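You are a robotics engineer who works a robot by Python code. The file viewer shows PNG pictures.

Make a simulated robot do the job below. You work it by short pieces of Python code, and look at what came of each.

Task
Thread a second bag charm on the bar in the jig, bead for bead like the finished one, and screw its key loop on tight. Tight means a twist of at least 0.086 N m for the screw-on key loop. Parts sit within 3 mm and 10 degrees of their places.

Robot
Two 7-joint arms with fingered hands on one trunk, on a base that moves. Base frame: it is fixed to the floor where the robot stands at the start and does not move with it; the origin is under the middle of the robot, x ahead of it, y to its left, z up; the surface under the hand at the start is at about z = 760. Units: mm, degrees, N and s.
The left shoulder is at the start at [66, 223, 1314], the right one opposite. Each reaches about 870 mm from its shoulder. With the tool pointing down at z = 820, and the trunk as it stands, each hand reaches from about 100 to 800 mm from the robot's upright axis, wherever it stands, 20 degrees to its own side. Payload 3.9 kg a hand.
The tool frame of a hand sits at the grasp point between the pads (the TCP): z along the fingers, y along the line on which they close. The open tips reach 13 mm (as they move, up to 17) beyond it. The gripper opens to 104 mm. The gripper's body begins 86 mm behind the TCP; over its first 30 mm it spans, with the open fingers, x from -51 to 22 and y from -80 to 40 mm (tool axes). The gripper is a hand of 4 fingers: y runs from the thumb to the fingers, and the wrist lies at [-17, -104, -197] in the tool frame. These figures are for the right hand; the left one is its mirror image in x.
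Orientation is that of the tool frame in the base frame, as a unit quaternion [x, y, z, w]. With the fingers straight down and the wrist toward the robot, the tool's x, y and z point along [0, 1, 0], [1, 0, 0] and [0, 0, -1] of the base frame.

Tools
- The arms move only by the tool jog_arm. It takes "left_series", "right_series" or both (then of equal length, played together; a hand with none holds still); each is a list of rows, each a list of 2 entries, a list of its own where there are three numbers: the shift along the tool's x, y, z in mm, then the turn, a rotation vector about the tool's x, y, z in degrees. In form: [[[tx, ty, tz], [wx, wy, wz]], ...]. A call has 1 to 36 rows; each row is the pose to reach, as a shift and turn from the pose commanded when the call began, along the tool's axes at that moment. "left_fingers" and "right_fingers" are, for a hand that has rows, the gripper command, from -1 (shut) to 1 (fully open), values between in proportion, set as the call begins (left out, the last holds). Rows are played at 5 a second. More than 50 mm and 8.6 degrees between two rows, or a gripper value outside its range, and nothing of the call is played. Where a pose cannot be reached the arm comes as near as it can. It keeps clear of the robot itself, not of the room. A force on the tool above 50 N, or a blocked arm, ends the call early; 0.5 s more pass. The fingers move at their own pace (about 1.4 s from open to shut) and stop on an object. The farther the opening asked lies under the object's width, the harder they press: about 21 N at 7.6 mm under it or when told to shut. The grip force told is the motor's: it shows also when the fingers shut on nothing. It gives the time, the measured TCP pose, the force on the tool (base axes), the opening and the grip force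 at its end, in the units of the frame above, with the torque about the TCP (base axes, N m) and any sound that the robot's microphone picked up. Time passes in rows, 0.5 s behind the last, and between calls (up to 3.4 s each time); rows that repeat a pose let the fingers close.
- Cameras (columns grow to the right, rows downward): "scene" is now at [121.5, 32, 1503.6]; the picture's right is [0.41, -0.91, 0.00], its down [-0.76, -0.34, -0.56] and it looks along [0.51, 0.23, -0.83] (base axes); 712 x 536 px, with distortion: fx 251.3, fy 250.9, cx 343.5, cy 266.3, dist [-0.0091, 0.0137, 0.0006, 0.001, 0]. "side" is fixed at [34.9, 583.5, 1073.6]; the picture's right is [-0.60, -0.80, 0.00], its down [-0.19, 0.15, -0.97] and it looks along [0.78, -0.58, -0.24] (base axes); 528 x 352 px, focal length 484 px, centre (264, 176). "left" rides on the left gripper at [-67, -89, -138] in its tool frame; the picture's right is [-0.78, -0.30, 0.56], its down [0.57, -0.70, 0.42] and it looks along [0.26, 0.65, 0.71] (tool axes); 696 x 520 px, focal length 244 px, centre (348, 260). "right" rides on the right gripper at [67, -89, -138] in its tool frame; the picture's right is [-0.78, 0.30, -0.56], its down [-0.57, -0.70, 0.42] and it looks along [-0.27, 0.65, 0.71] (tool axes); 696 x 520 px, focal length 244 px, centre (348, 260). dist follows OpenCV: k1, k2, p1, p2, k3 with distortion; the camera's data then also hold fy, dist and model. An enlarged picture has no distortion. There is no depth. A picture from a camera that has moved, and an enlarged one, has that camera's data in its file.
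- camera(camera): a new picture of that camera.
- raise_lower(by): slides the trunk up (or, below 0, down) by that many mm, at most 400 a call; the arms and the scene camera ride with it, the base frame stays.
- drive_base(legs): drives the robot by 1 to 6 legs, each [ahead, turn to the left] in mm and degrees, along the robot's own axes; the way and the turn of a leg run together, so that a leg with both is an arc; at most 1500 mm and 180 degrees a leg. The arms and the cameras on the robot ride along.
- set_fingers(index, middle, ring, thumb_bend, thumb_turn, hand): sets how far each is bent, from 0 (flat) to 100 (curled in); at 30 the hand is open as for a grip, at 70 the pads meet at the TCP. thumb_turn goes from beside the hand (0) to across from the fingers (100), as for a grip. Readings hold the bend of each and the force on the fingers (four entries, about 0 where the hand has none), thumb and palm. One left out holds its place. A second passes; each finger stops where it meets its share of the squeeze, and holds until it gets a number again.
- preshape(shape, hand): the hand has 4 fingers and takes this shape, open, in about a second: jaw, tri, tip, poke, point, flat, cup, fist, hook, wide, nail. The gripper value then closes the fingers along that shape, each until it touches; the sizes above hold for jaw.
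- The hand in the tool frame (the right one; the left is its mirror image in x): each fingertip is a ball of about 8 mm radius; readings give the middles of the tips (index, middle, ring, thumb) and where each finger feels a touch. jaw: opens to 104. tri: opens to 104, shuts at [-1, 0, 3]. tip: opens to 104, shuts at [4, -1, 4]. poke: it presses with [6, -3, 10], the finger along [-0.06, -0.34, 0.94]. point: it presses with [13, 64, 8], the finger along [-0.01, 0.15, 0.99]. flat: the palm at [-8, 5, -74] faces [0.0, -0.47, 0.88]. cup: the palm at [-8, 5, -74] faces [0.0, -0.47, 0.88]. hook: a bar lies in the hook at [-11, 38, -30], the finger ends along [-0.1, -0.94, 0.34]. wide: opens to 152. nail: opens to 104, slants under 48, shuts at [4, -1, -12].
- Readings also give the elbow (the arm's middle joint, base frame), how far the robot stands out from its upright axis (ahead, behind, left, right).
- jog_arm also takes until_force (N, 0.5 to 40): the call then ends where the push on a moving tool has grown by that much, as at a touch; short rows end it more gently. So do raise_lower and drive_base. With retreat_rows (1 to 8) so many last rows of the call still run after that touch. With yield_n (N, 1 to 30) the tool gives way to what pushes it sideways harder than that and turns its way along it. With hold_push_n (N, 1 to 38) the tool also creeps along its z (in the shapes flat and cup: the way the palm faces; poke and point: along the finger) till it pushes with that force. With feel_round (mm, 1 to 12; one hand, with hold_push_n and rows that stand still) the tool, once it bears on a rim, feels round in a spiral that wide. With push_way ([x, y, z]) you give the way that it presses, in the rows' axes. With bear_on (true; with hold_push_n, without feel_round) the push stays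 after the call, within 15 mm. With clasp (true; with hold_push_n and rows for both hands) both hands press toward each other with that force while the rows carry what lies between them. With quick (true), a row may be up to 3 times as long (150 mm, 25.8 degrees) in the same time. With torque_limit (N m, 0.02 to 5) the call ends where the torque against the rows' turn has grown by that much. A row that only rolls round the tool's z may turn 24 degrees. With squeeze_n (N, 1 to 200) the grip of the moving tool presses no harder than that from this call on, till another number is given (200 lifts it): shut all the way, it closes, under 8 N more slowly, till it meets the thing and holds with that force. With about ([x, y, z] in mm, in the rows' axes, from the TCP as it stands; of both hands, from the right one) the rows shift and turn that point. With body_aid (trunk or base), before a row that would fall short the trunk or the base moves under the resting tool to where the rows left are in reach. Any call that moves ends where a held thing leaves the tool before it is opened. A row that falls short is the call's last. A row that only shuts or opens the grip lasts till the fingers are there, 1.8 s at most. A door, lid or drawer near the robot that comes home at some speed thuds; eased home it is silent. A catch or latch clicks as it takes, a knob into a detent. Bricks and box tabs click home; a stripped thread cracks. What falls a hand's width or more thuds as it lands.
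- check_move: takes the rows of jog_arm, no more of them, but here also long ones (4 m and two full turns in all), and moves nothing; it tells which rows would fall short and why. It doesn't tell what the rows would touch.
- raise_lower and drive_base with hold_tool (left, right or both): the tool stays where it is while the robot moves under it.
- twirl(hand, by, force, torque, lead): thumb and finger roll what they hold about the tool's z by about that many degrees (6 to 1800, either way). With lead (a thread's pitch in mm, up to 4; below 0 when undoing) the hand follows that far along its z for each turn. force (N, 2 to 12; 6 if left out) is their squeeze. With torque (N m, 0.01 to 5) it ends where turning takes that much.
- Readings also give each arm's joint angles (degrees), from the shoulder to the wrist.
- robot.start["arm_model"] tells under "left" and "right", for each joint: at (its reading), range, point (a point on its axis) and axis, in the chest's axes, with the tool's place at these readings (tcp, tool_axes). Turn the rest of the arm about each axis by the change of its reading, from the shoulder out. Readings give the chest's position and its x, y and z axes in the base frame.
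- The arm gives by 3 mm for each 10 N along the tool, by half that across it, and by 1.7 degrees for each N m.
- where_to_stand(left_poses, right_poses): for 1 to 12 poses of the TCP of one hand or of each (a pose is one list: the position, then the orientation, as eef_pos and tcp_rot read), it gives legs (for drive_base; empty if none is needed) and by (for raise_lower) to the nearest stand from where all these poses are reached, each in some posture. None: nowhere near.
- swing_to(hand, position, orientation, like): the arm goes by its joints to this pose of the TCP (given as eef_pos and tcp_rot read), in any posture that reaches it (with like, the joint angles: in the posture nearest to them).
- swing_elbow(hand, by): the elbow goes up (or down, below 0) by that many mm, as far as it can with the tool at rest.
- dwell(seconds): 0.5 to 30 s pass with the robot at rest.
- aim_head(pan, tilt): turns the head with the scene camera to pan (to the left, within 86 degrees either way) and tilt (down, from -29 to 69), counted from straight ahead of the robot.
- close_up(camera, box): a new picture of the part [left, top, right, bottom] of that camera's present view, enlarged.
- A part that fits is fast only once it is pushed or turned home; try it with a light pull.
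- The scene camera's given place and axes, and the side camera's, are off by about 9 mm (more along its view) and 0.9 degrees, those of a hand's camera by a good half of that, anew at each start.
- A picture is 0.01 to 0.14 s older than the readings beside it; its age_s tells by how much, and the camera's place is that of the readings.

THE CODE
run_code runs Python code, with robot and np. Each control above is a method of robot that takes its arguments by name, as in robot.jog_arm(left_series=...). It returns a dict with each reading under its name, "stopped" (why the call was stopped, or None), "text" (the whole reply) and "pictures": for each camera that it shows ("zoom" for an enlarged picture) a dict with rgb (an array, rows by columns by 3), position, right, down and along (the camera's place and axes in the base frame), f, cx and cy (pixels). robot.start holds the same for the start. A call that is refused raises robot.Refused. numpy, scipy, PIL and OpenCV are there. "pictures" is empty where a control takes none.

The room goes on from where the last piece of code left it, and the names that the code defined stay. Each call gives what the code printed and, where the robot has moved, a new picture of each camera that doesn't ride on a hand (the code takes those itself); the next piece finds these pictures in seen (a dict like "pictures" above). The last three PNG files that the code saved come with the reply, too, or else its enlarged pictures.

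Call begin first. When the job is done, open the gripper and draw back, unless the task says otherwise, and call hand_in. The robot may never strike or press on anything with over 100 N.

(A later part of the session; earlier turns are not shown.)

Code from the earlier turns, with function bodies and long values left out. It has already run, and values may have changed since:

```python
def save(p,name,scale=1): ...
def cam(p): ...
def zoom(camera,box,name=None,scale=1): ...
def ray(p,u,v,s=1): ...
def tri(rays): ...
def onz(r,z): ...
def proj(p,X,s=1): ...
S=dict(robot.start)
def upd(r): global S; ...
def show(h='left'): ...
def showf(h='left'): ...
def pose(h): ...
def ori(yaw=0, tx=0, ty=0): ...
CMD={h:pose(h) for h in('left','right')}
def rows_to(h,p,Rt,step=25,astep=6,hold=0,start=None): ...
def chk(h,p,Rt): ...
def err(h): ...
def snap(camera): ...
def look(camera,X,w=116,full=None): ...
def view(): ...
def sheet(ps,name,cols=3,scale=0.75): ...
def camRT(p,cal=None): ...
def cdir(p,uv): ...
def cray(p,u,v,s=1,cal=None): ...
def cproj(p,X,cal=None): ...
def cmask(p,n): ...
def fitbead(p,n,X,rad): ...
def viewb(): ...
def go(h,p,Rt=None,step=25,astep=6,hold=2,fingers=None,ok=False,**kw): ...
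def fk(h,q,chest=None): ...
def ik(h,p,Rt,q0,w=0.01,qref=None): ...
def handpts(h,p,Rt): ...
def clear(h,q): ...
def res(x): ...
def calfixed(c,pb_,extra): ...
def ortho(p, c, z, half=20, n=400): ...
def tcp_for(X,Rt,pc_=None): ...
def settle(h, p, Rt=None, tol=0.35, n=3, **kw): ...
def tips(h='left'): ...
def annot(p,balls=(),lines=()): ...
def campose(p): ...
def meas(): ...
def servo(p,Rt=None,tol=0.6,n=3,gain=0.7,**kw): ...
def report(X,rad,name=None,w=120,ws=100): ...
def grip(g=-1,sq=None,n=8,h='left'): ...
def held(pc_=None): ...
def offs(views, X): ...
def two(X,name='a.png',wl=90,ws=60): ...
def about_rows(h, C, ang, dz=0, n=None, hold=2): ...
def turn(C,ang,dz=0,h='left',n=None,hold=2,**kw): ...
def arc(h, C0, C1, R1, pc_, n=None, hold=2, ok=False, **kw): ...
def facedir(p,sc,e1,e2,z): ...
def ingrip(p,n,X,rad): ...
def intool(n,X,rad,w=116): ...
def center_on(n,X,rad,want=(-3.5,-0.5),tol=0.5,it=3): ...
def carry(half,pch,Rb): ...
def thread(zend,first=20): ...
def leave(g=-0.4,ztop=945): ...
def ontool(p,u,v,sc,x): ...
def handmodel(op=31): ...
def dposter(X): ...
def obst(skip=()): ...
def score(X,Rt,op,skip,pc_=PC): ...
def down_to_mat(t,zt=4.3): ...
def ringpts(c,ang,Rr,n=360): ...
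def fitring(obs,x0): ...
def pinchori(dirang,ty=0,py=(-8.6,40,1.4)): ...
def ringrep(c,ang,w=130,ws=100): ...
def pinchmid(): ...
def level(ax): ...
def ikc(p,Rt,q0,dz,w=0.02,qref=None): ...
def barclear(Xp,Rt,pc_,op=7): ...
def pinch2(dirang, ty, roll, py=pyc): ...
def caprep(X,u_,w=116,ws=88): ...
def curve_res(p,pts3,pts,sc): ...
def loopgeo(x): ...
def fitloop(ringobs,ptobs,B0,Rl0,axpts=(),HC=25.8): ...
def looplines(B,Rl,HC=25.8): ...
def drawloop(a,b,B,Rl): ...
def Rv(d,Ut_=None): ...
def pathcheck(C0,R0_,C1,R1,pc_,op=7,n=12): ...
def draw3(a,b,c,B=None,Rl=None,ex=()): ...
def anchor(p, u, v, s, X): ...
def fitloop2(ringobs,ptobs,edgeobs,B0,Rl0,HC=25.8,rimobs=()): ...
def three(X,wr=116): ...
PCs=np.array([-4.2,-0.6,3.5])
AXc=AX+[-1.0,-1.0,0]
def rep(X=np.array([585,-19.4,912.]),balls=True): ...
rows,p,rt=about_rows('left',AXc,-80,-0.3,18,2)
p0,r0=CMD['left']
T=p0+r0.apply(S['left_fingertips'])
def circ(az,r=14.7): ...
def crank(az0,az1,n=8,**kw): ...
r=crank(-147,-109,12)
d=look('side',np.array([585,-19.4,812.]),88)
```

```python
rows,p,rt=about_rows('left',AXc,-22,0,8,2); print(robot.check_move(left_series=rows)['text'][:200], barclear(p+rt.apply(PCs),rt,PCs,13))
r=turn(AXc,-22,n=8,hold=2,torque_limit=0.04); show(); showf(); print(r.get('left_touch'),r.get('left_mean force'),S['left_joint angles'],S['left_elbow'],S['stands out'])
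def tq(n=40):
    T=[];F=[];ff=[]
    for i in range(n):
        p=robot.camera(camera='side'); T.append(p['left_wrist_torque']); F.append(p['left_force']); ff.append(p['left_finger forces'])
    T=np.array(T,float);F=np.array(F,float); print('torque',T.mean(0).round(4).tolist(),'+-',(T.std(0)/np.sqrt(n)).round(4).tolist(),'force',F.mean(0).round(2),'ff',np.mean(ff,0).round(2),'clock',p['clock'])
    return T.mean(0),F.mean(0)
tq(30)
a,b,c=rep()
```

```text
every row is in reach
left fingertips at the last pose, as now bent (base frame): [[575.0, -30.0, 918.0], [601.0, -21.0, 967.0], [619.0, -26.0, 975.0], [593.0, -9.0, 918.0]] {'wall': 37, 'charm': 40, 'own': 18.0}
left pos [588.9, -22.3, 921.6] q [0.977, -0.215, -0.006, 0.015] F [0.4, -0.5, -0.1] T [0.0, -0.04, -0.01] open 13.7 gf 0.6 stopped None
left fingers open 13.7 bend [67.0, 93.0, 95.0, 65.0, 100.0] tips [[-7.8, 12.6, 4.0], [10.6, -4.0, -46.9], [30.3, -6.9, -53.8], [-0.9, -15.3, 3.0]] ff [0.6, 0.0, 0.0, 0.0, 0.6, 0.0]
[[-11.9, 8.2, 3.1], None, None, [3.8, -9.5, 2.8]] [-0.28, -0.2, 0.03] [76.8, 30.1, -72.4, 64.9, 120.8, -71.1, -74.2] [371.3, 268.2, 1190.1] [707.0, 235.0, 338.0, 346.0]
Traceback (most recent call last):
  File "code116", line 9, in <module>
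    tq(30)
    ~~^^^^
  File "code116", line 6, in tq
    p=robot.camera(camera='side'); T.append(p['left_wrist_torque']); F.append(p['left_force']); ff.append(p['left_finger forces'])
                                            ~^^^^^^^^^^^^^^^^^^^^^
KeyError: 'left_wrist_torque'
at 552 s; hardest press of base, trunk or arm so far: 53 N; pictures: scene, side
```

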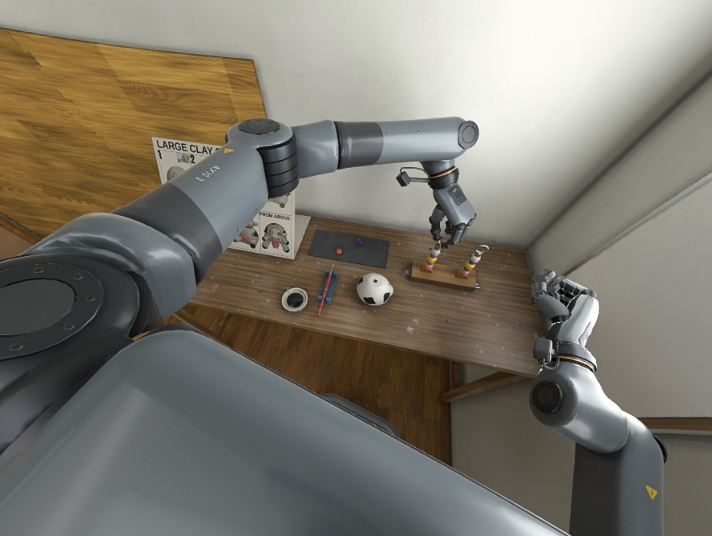

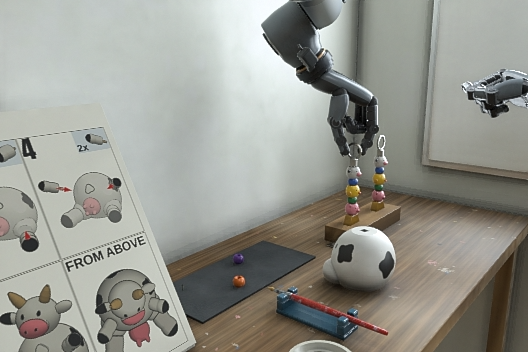

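```python
def tq(n=30):
    T=[];F=[];ff=[]
    for i in range(n):
        p=upd(robot.dwell(seconds=0.5)); T.append(p['left_wrist_torque']); F.append(p['left_force']); ff.append(p['left_finger forces'])
    T=np.array(T,float);F=np.array(F,float); print('torque',T.mean(0).round(4).tolist(),'+-',(T.std(0)/np.sqrt(n)).round(4).tolist(),'force',F.mean(0).round(2),'ff',np.mean(ff,0).round(2),'clock',p['clock'])
    return T.mean(0),F.mean(0)
def curdir():
    d=CMD['left'][1].apply([-8.6,40,1.4]); return np.degrees(np.arctan2(d[1],d[0]))
def mid(): return CMD['left'][0]+CMD['left'][1].apply(PCs)
tq(20)
turn(AXc,20,n=6,hold=1)
upd(robot.set_fingers(index=60,thumb_bend=60,hand='left')); showf()
go('left',CMD['left'][0]+[0,0,30],step=5,hold=0,until_force=2)
print(curdir(),mid())
turn(AXc,0-curdir(),n=20,hold=2); print(S['left_joint angles'])
tq(20)
a,b,c=rep()
```

```text
torque [0.0035, 0.002, 0.0095] +- [0.0041, 0.0035, 0.0049] force [-0.02 -0.21 -0.08] ff [0.6  0.03 0.04 0.02 0.5  0.02] clock 562.4
!! stopped/short stopped in row 3 (left hand): the held thing left the tool; the commanded pose is now the measured one [589.2 -22.5 921.8] [587.87 -20.84 921.19]
left fingers open 23.7 bend [64.0, 93.0, 95.0, 61.0, 100.0] tips [[-8.7, 15.5, 4.1], [10.6, -4.0, -46.9], [30.3, -6.9, -53.8], [0.8, -21.9, 2.7]] ff [0.1, 0.0, 0.1, 0.1, 0.1, 0.0]
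-122.64643918194652 [585.41 -20.55 948.33]
[87.8, 40.5, -95.3, 108.9, 47.8, -76.8, 110.3]
torque [0.0005, -0.001, -0.003] +- [0.0044, 0.0052, 0.0034] force [0.11 0.03 0.12] ff [0.04 0.03 0.02 0.02 0.03 0.03] clock 581.1
tips [602.87 -16.69 949.86] [559.44 -16.39 949.95] mid [581.15 -16.54 949.91] dir -0.4 rshift [ 0.2 -0.2  0.3]
at 581 s; hardest press of base, trunk or arm so far: 53 N; pictures: scene, side, a.png, b.png, c.png
```

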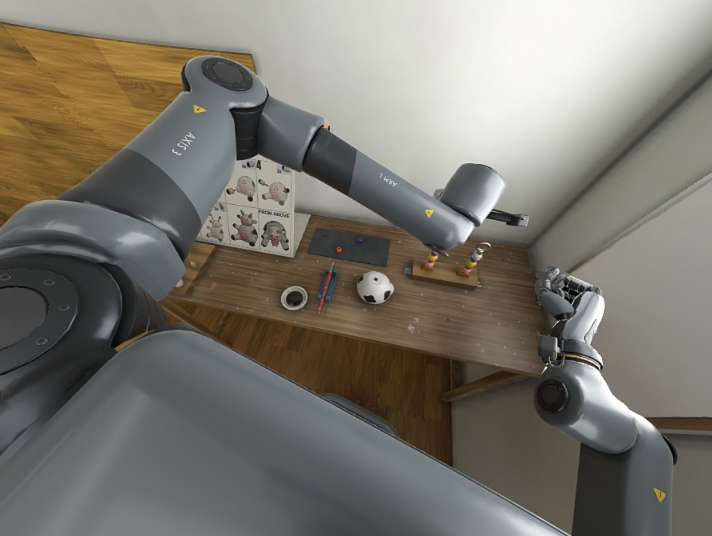

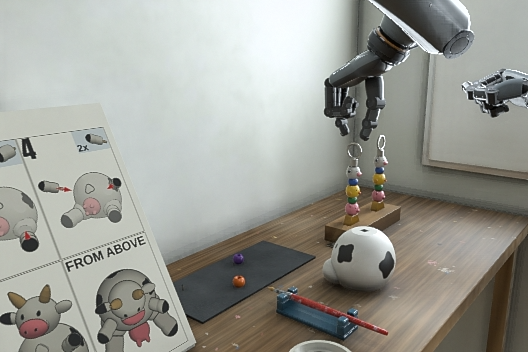

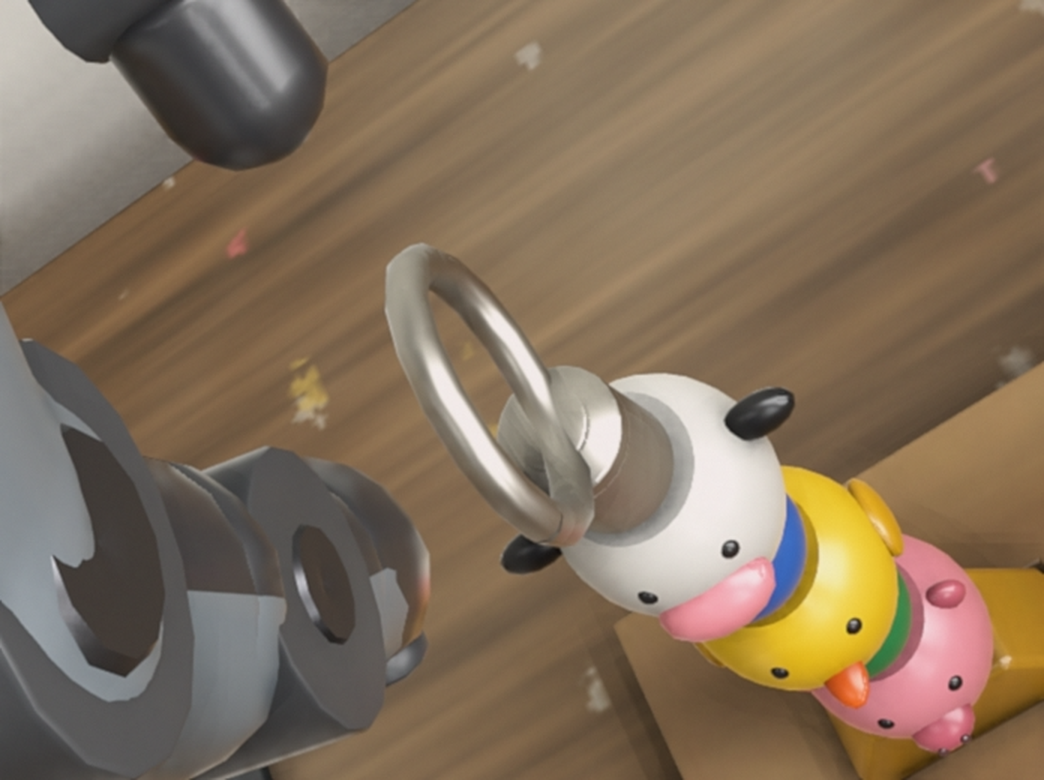

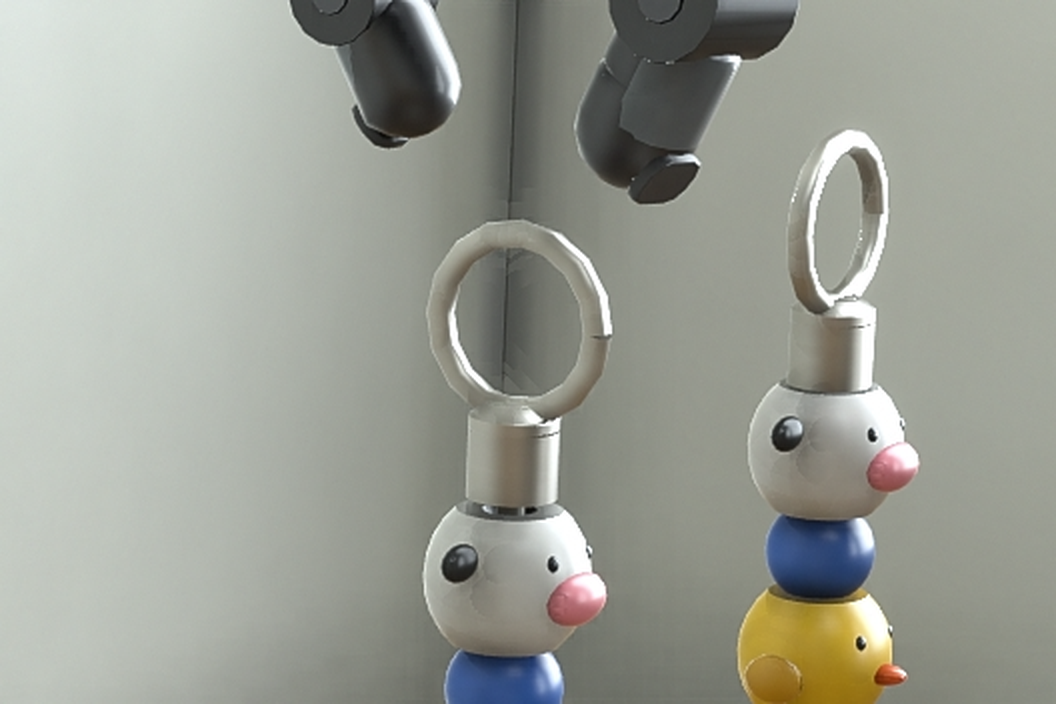

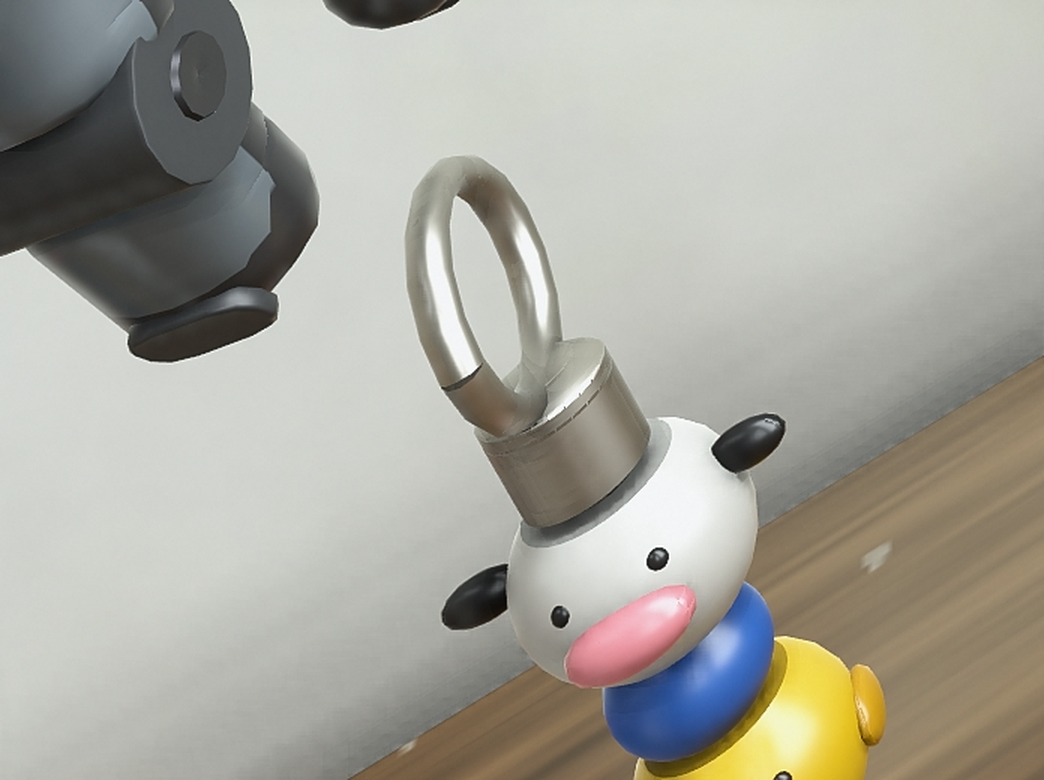

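```python
zc=917.6
chk('left',tcp_for(np.r_[AXc[:2],zc],pinchori(50,0),PCs),pinchori(50,0))
arc('left',None,np.r_[AXc[:2],zc+28],pinchori(50,0),PCs,n=10,hold=2); showf(); print(S['left_joint angles'],S['left_elbow'])
arc('left',None,np.r_[AXc[:2],zc],pinchori(50,0),PCs,n=8,hold=2,until_force=1.5); show(); showf()
a,b,c=rep()
```

```text
every row is in reach
left fingertips at the last pose, as now bent (base frame): [[597.0, -2.0, 919.0], [567.0, -16.0, 968.0], [548.0, -10.0, 975.0], [569.0, -36.0, 918.0]]
left fingers open 28.3 bend [60.0, 93.0, 95.0, 60.0, 100.0] tips [[-8.5, 20.5, 4.2], [10.6, -4.0, -46.9], [30.3, -6.9, -53.8], [0.8, -21.9, 2.7]] ff [0.0, 0.1, 0.0, 0.1, 0.0, 0.1]
[86.6, 21.1, -87.9, 86.6, 66.1, -106.4, 144.3] [380.5, 212.5, 1211.2]
left pos [578.8, -18.0, 922.1] q [0.241, 0.97, 0.015, 0.008] F [0.3, 0.0, -0.5] T [-0.01, 0.03, 0.03] open 28.3 gf 0.0 stopped None
left fingers open 28.3 bend [60.0, 93.0, 95.0, 60.0, 100.0] tips [[-8.5, 20.5, 4.2], [10.6, -4.0, -46.9], [30.3, -6.9, -53.8], [0.8, -21.9, 2.7]] ff [0.0, 0.0, 0.0, 0.0, 0.1, 0.0]
tips [596.62  -2.64 920.02] [568.56 -35.79 920.07] mid [582.59 -19.21 920.05] dir 49.8 rshift [ 0.3 -0.2  0.3]
at 586 s; hardest press of base, trunk or arm so far: 53 N; pictures: scene, side, a.png, b.png, c.png
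```

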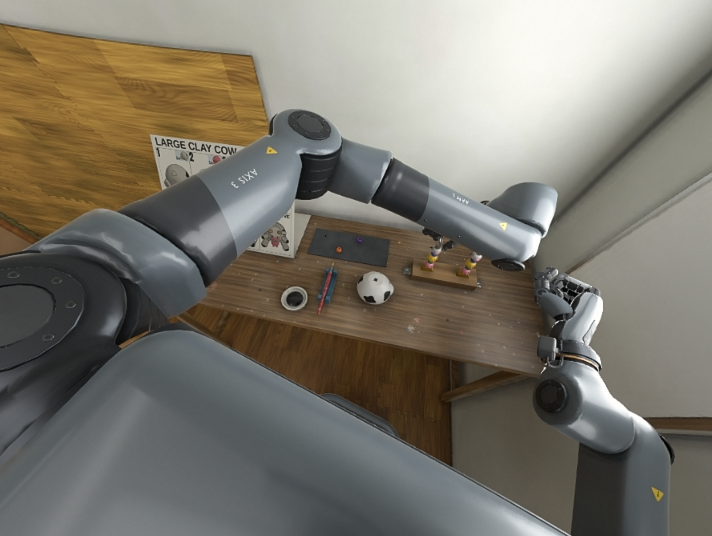

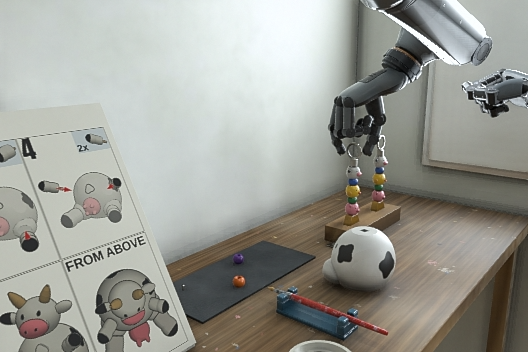

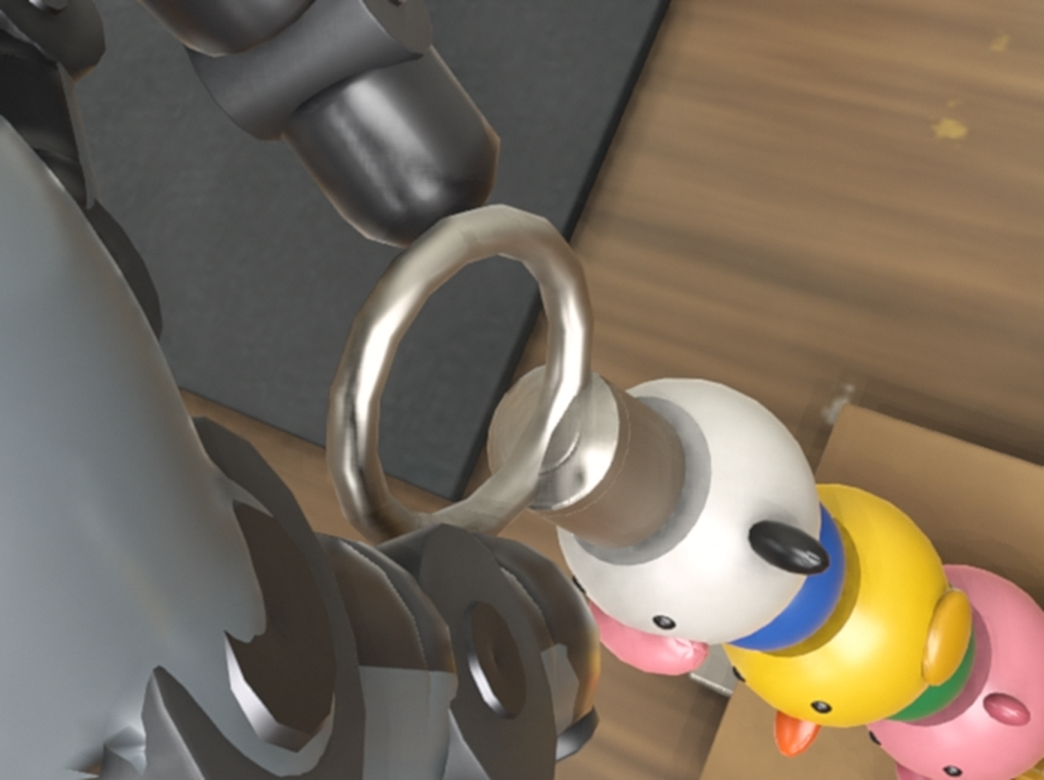

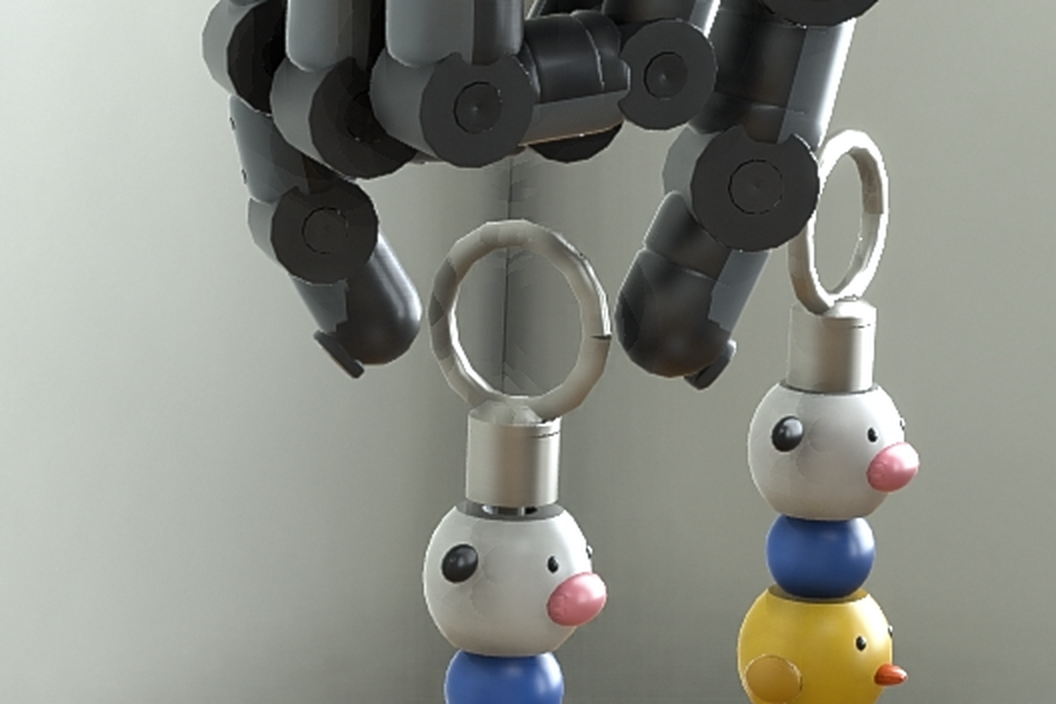

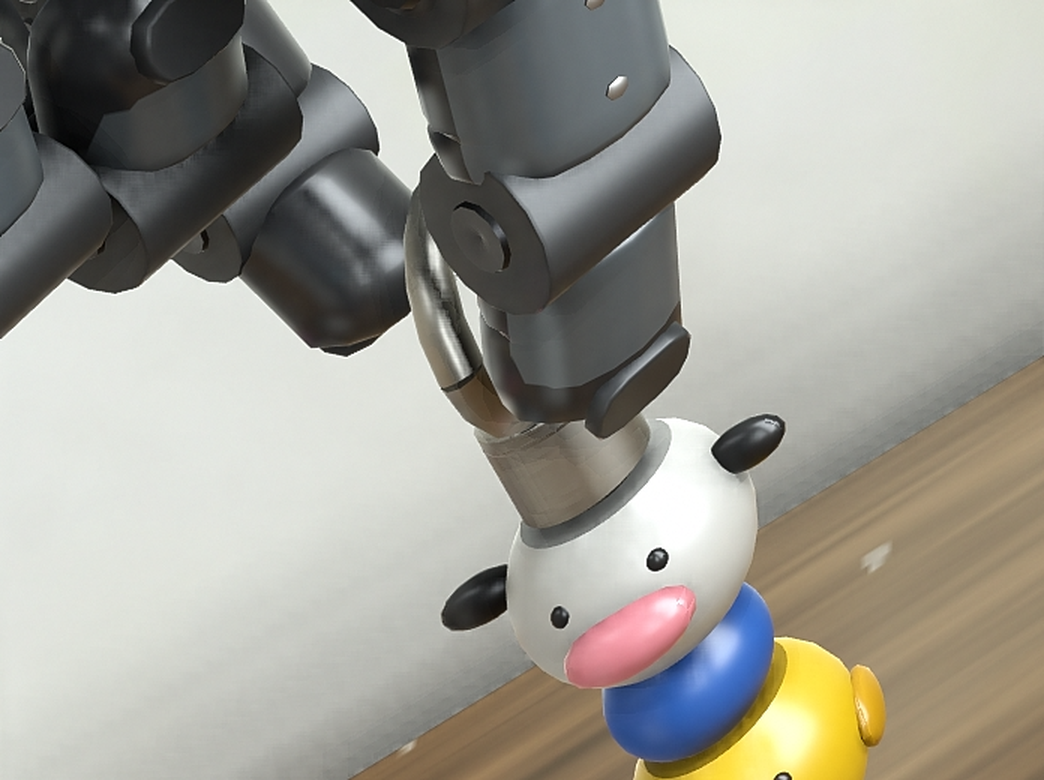

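```python
r=upd(robot.set_fingers(index=67,thumb_bend=67,hand='left')); showf(); print(r.get('left_touch'))
r=turn(AXc,-80,dz=-0.2,n=18,hold=2,torque_limit=0.04); show(); showf(); print(r.get('left_touch'),r.get('left_mean force'),S['left_joint angles'])
if r['stopped'] is None and max(S['left_finger forces'])<1.5:
    r=turn(AXc,-80,dz=-0.2,n=18,hold=2,torque_limit=0.04); show(); showf(); print(r.get('left_touch'),r.get('left_mean force'),S['left_joint angles'],S['stands out'])
print(curdir())
a,b,c=rep()
```

```text
left fingers open 17.9 bend [63.0, 93.0, 95.0, 66.0, 100.0] tips [[-8.0, 16.9, 3.3], [10.6, -4.0, -46.9], [30.3, -6.9, -53.8], [-0.9, -14.7, 3.9]] ff [0.0, 0.0, 0.1, 0.0, 0.2, 0.1]
None
left pos [584.7, -15.1, 920.4] q [0.809, 0.587, 0.008, 0.018] F [0.3, 1.0, 1.3] T [-0.02, 0.01, -0.02] open 13.0 gf 0.7 stopped None
left fingers open 13.0 bend [64.0, 93.0, 95.0, 68.0, 100.0] tips [[-8.3, 14.2, 4.2], [10.6, -4.0, -46.9], [30.3, -6.9, -53.8], [-1.2, -13.2, 2.9]] ff [1.0, 0.0, 0.0, 0.0, 0.1, 0.0]
[[-14.9, 16.5, 2.7], None, None, None] [0.02, 0.97, 0.0] [87.5, 46.6, -103.1, 109.0, 39.7, -49.1, 89.5]
left pos [587.4, -20.3, 921.7] q [0.997, -0.07, -0.004, 0.019] F [0.4, 0.2, -0.4] T [0.0, 0.01, 0.01] open 15.8 gf 0.4 stopped None
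left fingers open 15.8 bend [64.0, 93.0, 95.0, 66.0, 100.0] tips [[-8.3, 14.2, 4.2], [10.6, -4.0, -46.9], [30.3, -6.9, -53.8], [-1.5, -14.9, 3.2]] ff [1.3, 0.0, 0.1, 0.0, 0.0, 0.0]
[[-15.6, 15.9, -0.2], None, None, None] [0.81, 0.19, 0.12] [81.4, 39.5, -82.6, 78.9, 124.2, -52.6, -57.3] [671.0, 235.0, 381.0, 345.0]
-109.99999999999997
tips [575.42 -31.8  916.32] [586.19  -3.9  916.2 ] mid [580.8  -17.85 916.26] dir -111.1 rshift [ 0.5 -0.2  0.2]
at 596 s; hardest press of base, trunk or arm so far: 53 N; pictures: scene, side, a.png, b.png, c.png
```

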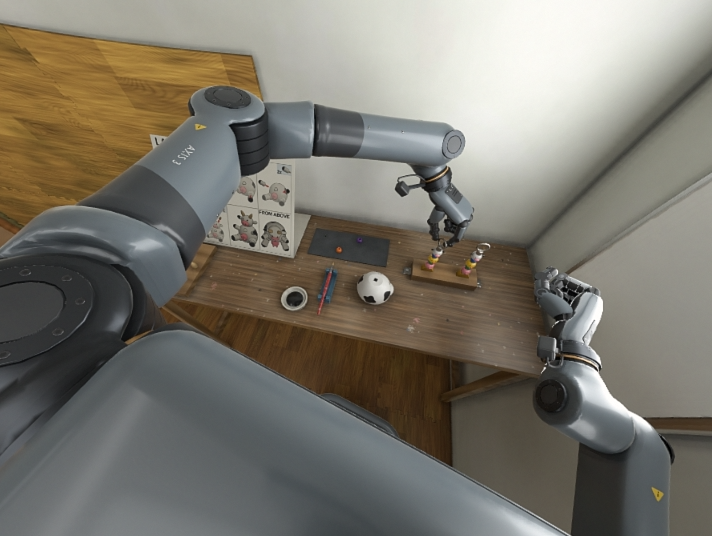

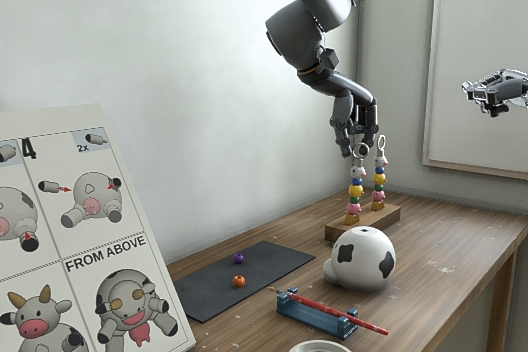

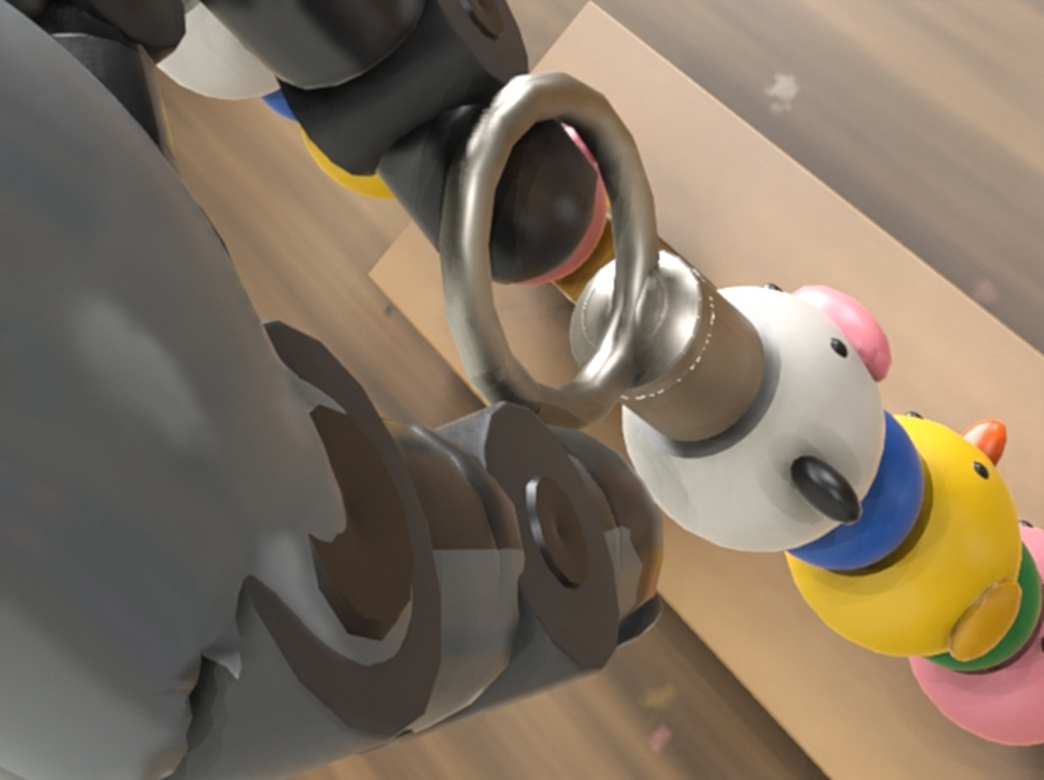

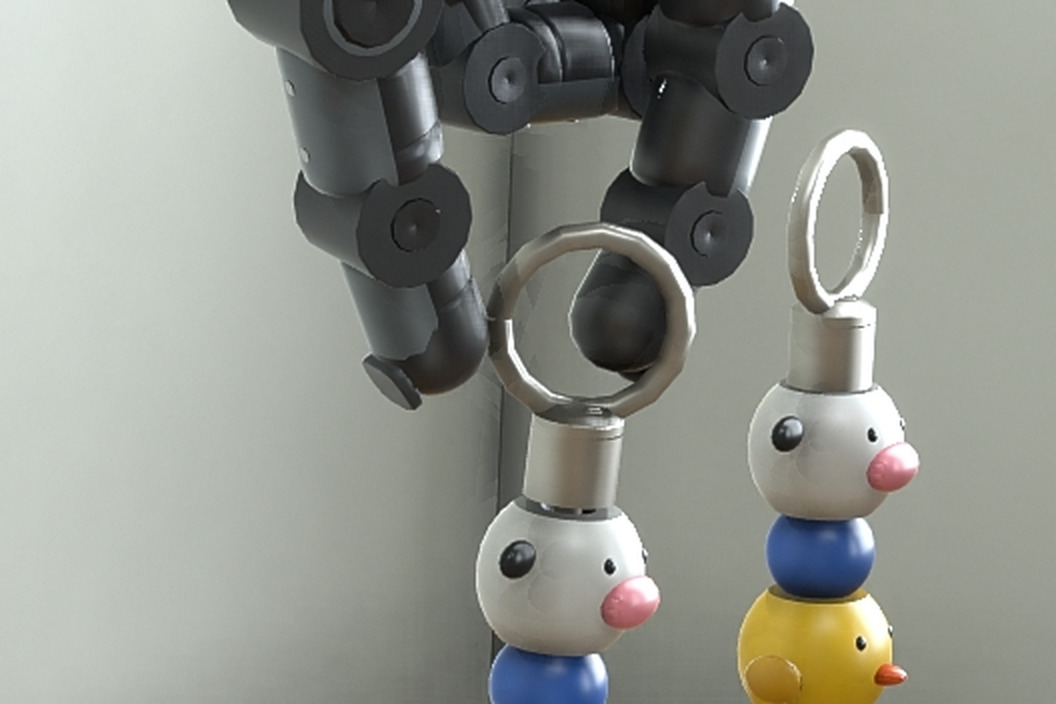

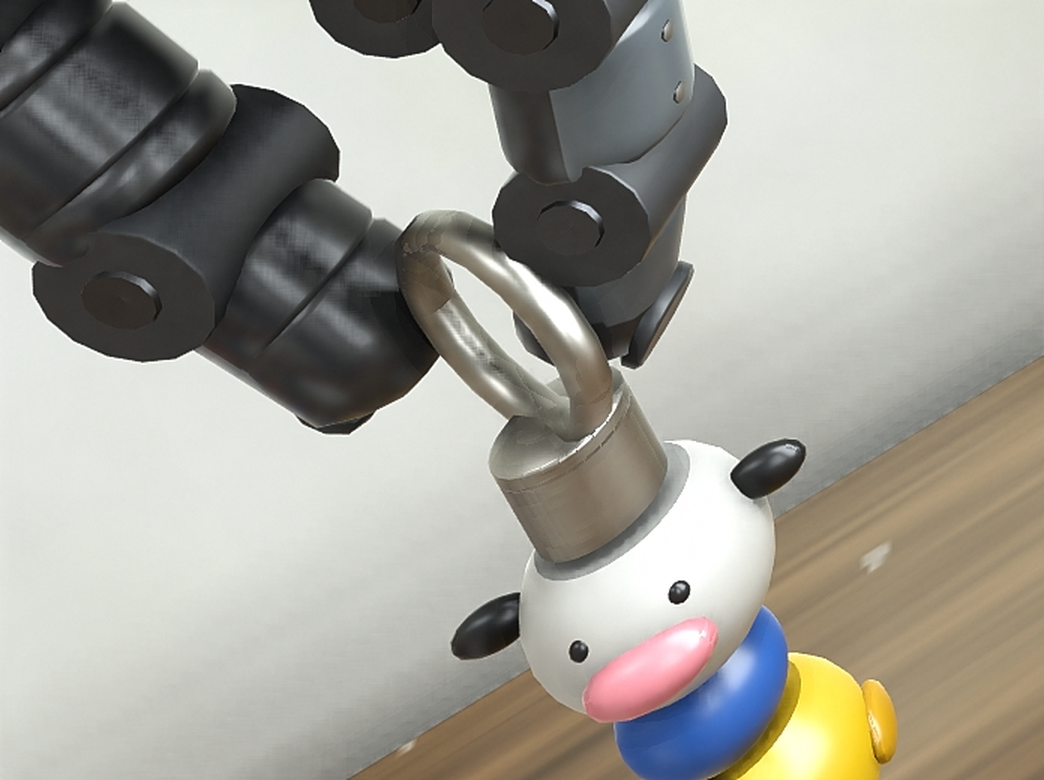

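```python
r=turn(AXc,28,n=20,hold=3); show(); showf(); print(r.get('left_touch'),r.get('left_mean force'))
print(curdir(),mid())
a,b,c=rep()
d=look('side',np.array([585,-19.4,812.]),88); save(d,'d.png',2)
```

```text
left pos [586.3, -17.1, 921.6] q [0.985, 0.173, 0.0, 0.018] F [0.9, -0.3, 0.3] T [-0.04, -0.02, 0.01] open 13.9 gf 0.1 stopped None
left fingers open 13.9 bend [65.0, 93.0, 95.0, 67.0, 100.0] tips [[-8.6, 14.3, 3.5], [10.6, -4.0, -46.9], [30.3, -6.9, -53.8], [-0.8, -13.0, 2.7]] ff [0.1, 0.0, 0.0, 0.0, 0.0, 0.0]
None [0.06, 0.04, -0.18]
-81.99999999999997 [583.7 -20.  917.2]
tips [582.02 -33.79 918.53] [580.05  -5.46 918.34] mid [581.04 -19.63 918.43] dir -86.0 rshift [ 0.2 -0.2  0.3]
at 601 s; hardest press of base, trunk or arm so far: 53 N; pictures: scene, side, b.png, c.png, d.png
```

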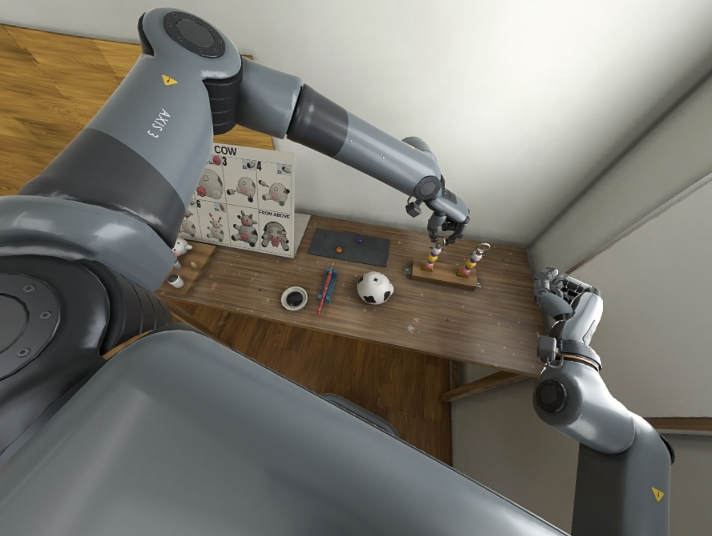

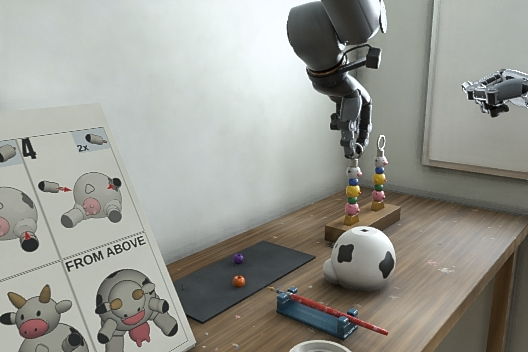

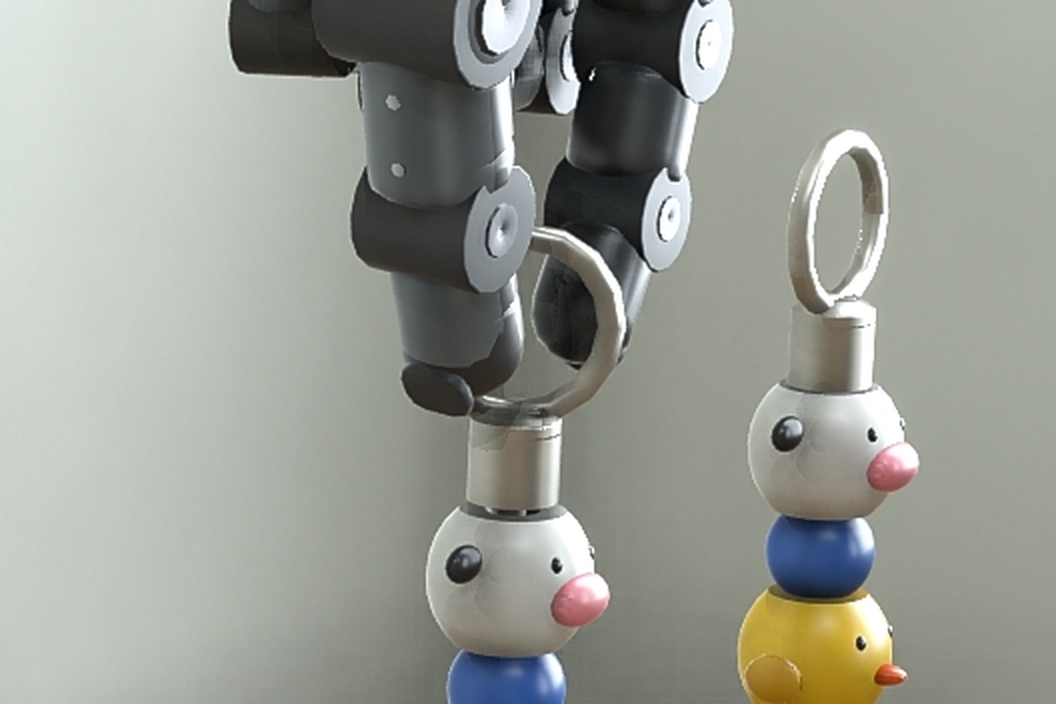

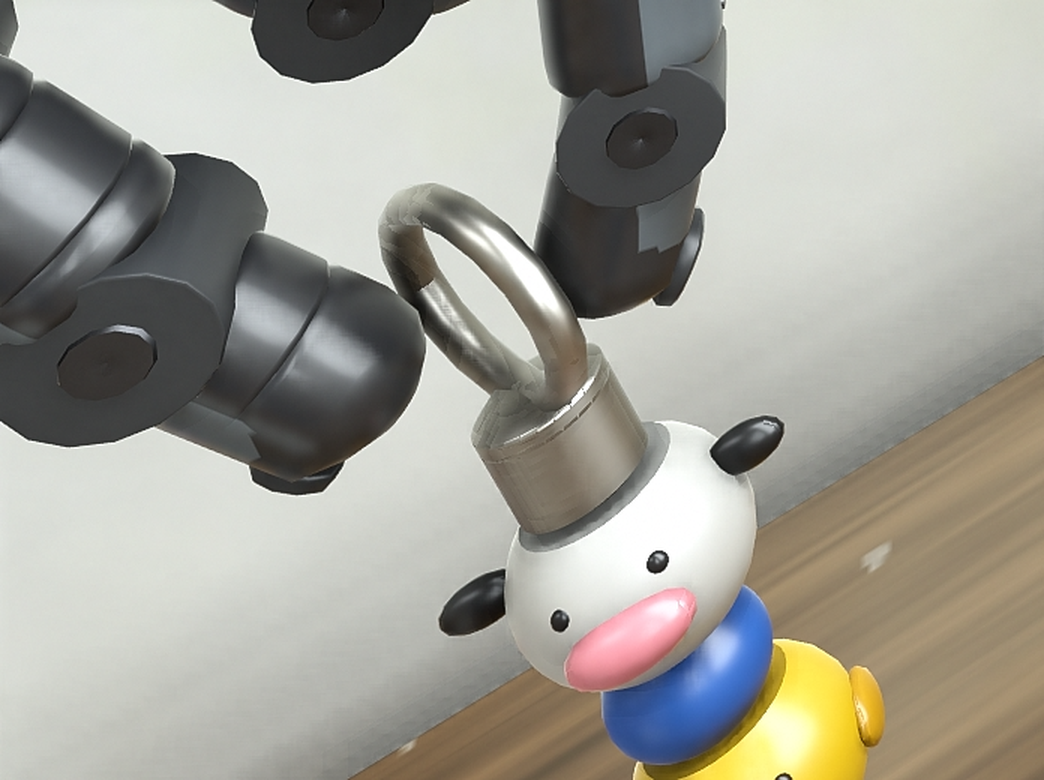

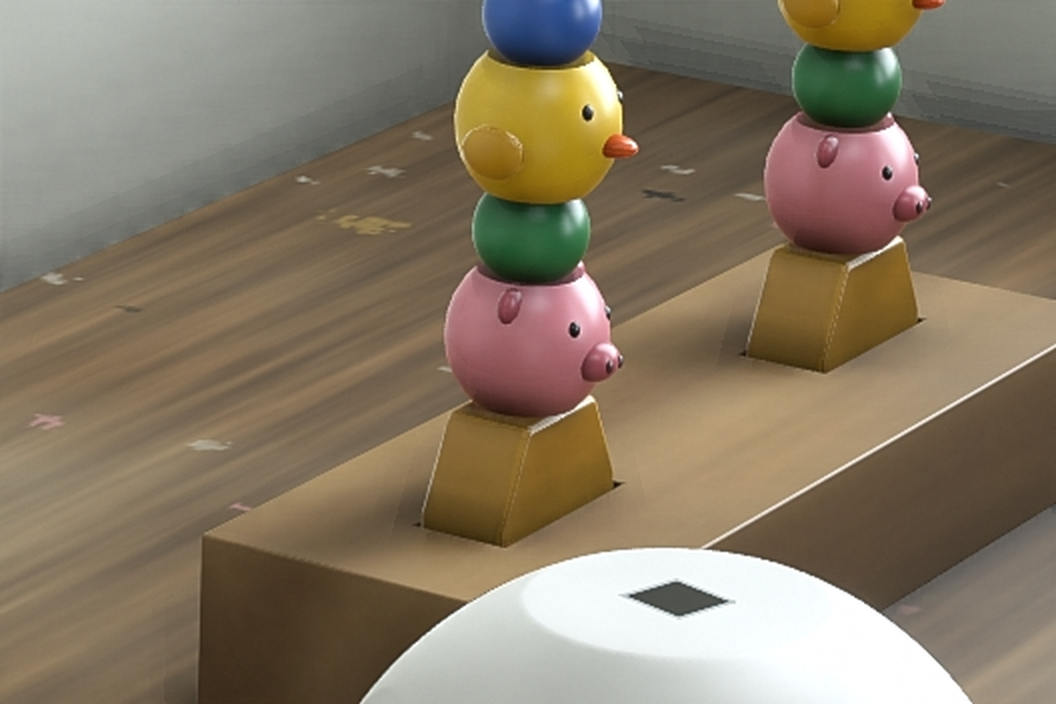

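```python
r=upd(robot.set_fingers(index=69,thumb_bend=68,hand='left')); showf()
r=upd(robot.dwell(seconds=2)); showf(); print(r.get('left_touch'))
a,b,c=rep()
```

```text
left fingers open 9.9 bend [66.0, 93.0, 95.0, 68.0, 100.0] tips [[-8.1, 12.0, 3.8], [10.6, -4.0, -46.9], [30.3, -6.9, -53.8], [-1.8, -12.1, 2.9]] ff [0.3, 0.0, 0.0, 0.0, 0.1, 0.0]
left fingers open 6.4 bend [69.0, 93.0, 95.0, 69.0, 100.0] tips [[-8.2, 9.8, 3.5], [10.6, -4.0, -46.9], [30.3, -6.9, -53.8], [-1.7, -11.5, 4.1]] ff [0.6, 0.1, 0.0, 0.0, 0.6, 0.0]
[[-13.9, 7.6, 2.1], None, None, [3.6, -4.9, 3.3]]
tips [581.19 -29.39 918.06] [580.04  -7.18 916.68] mid [580.61 -18.29 917.37] dir -87.0 rshift [ 0.3 -0.2  0.3]
at 604 s; hardest press of base, trunk or arm so far: 53 N; pictures: scene, side, a.png, b.png, c.png
```

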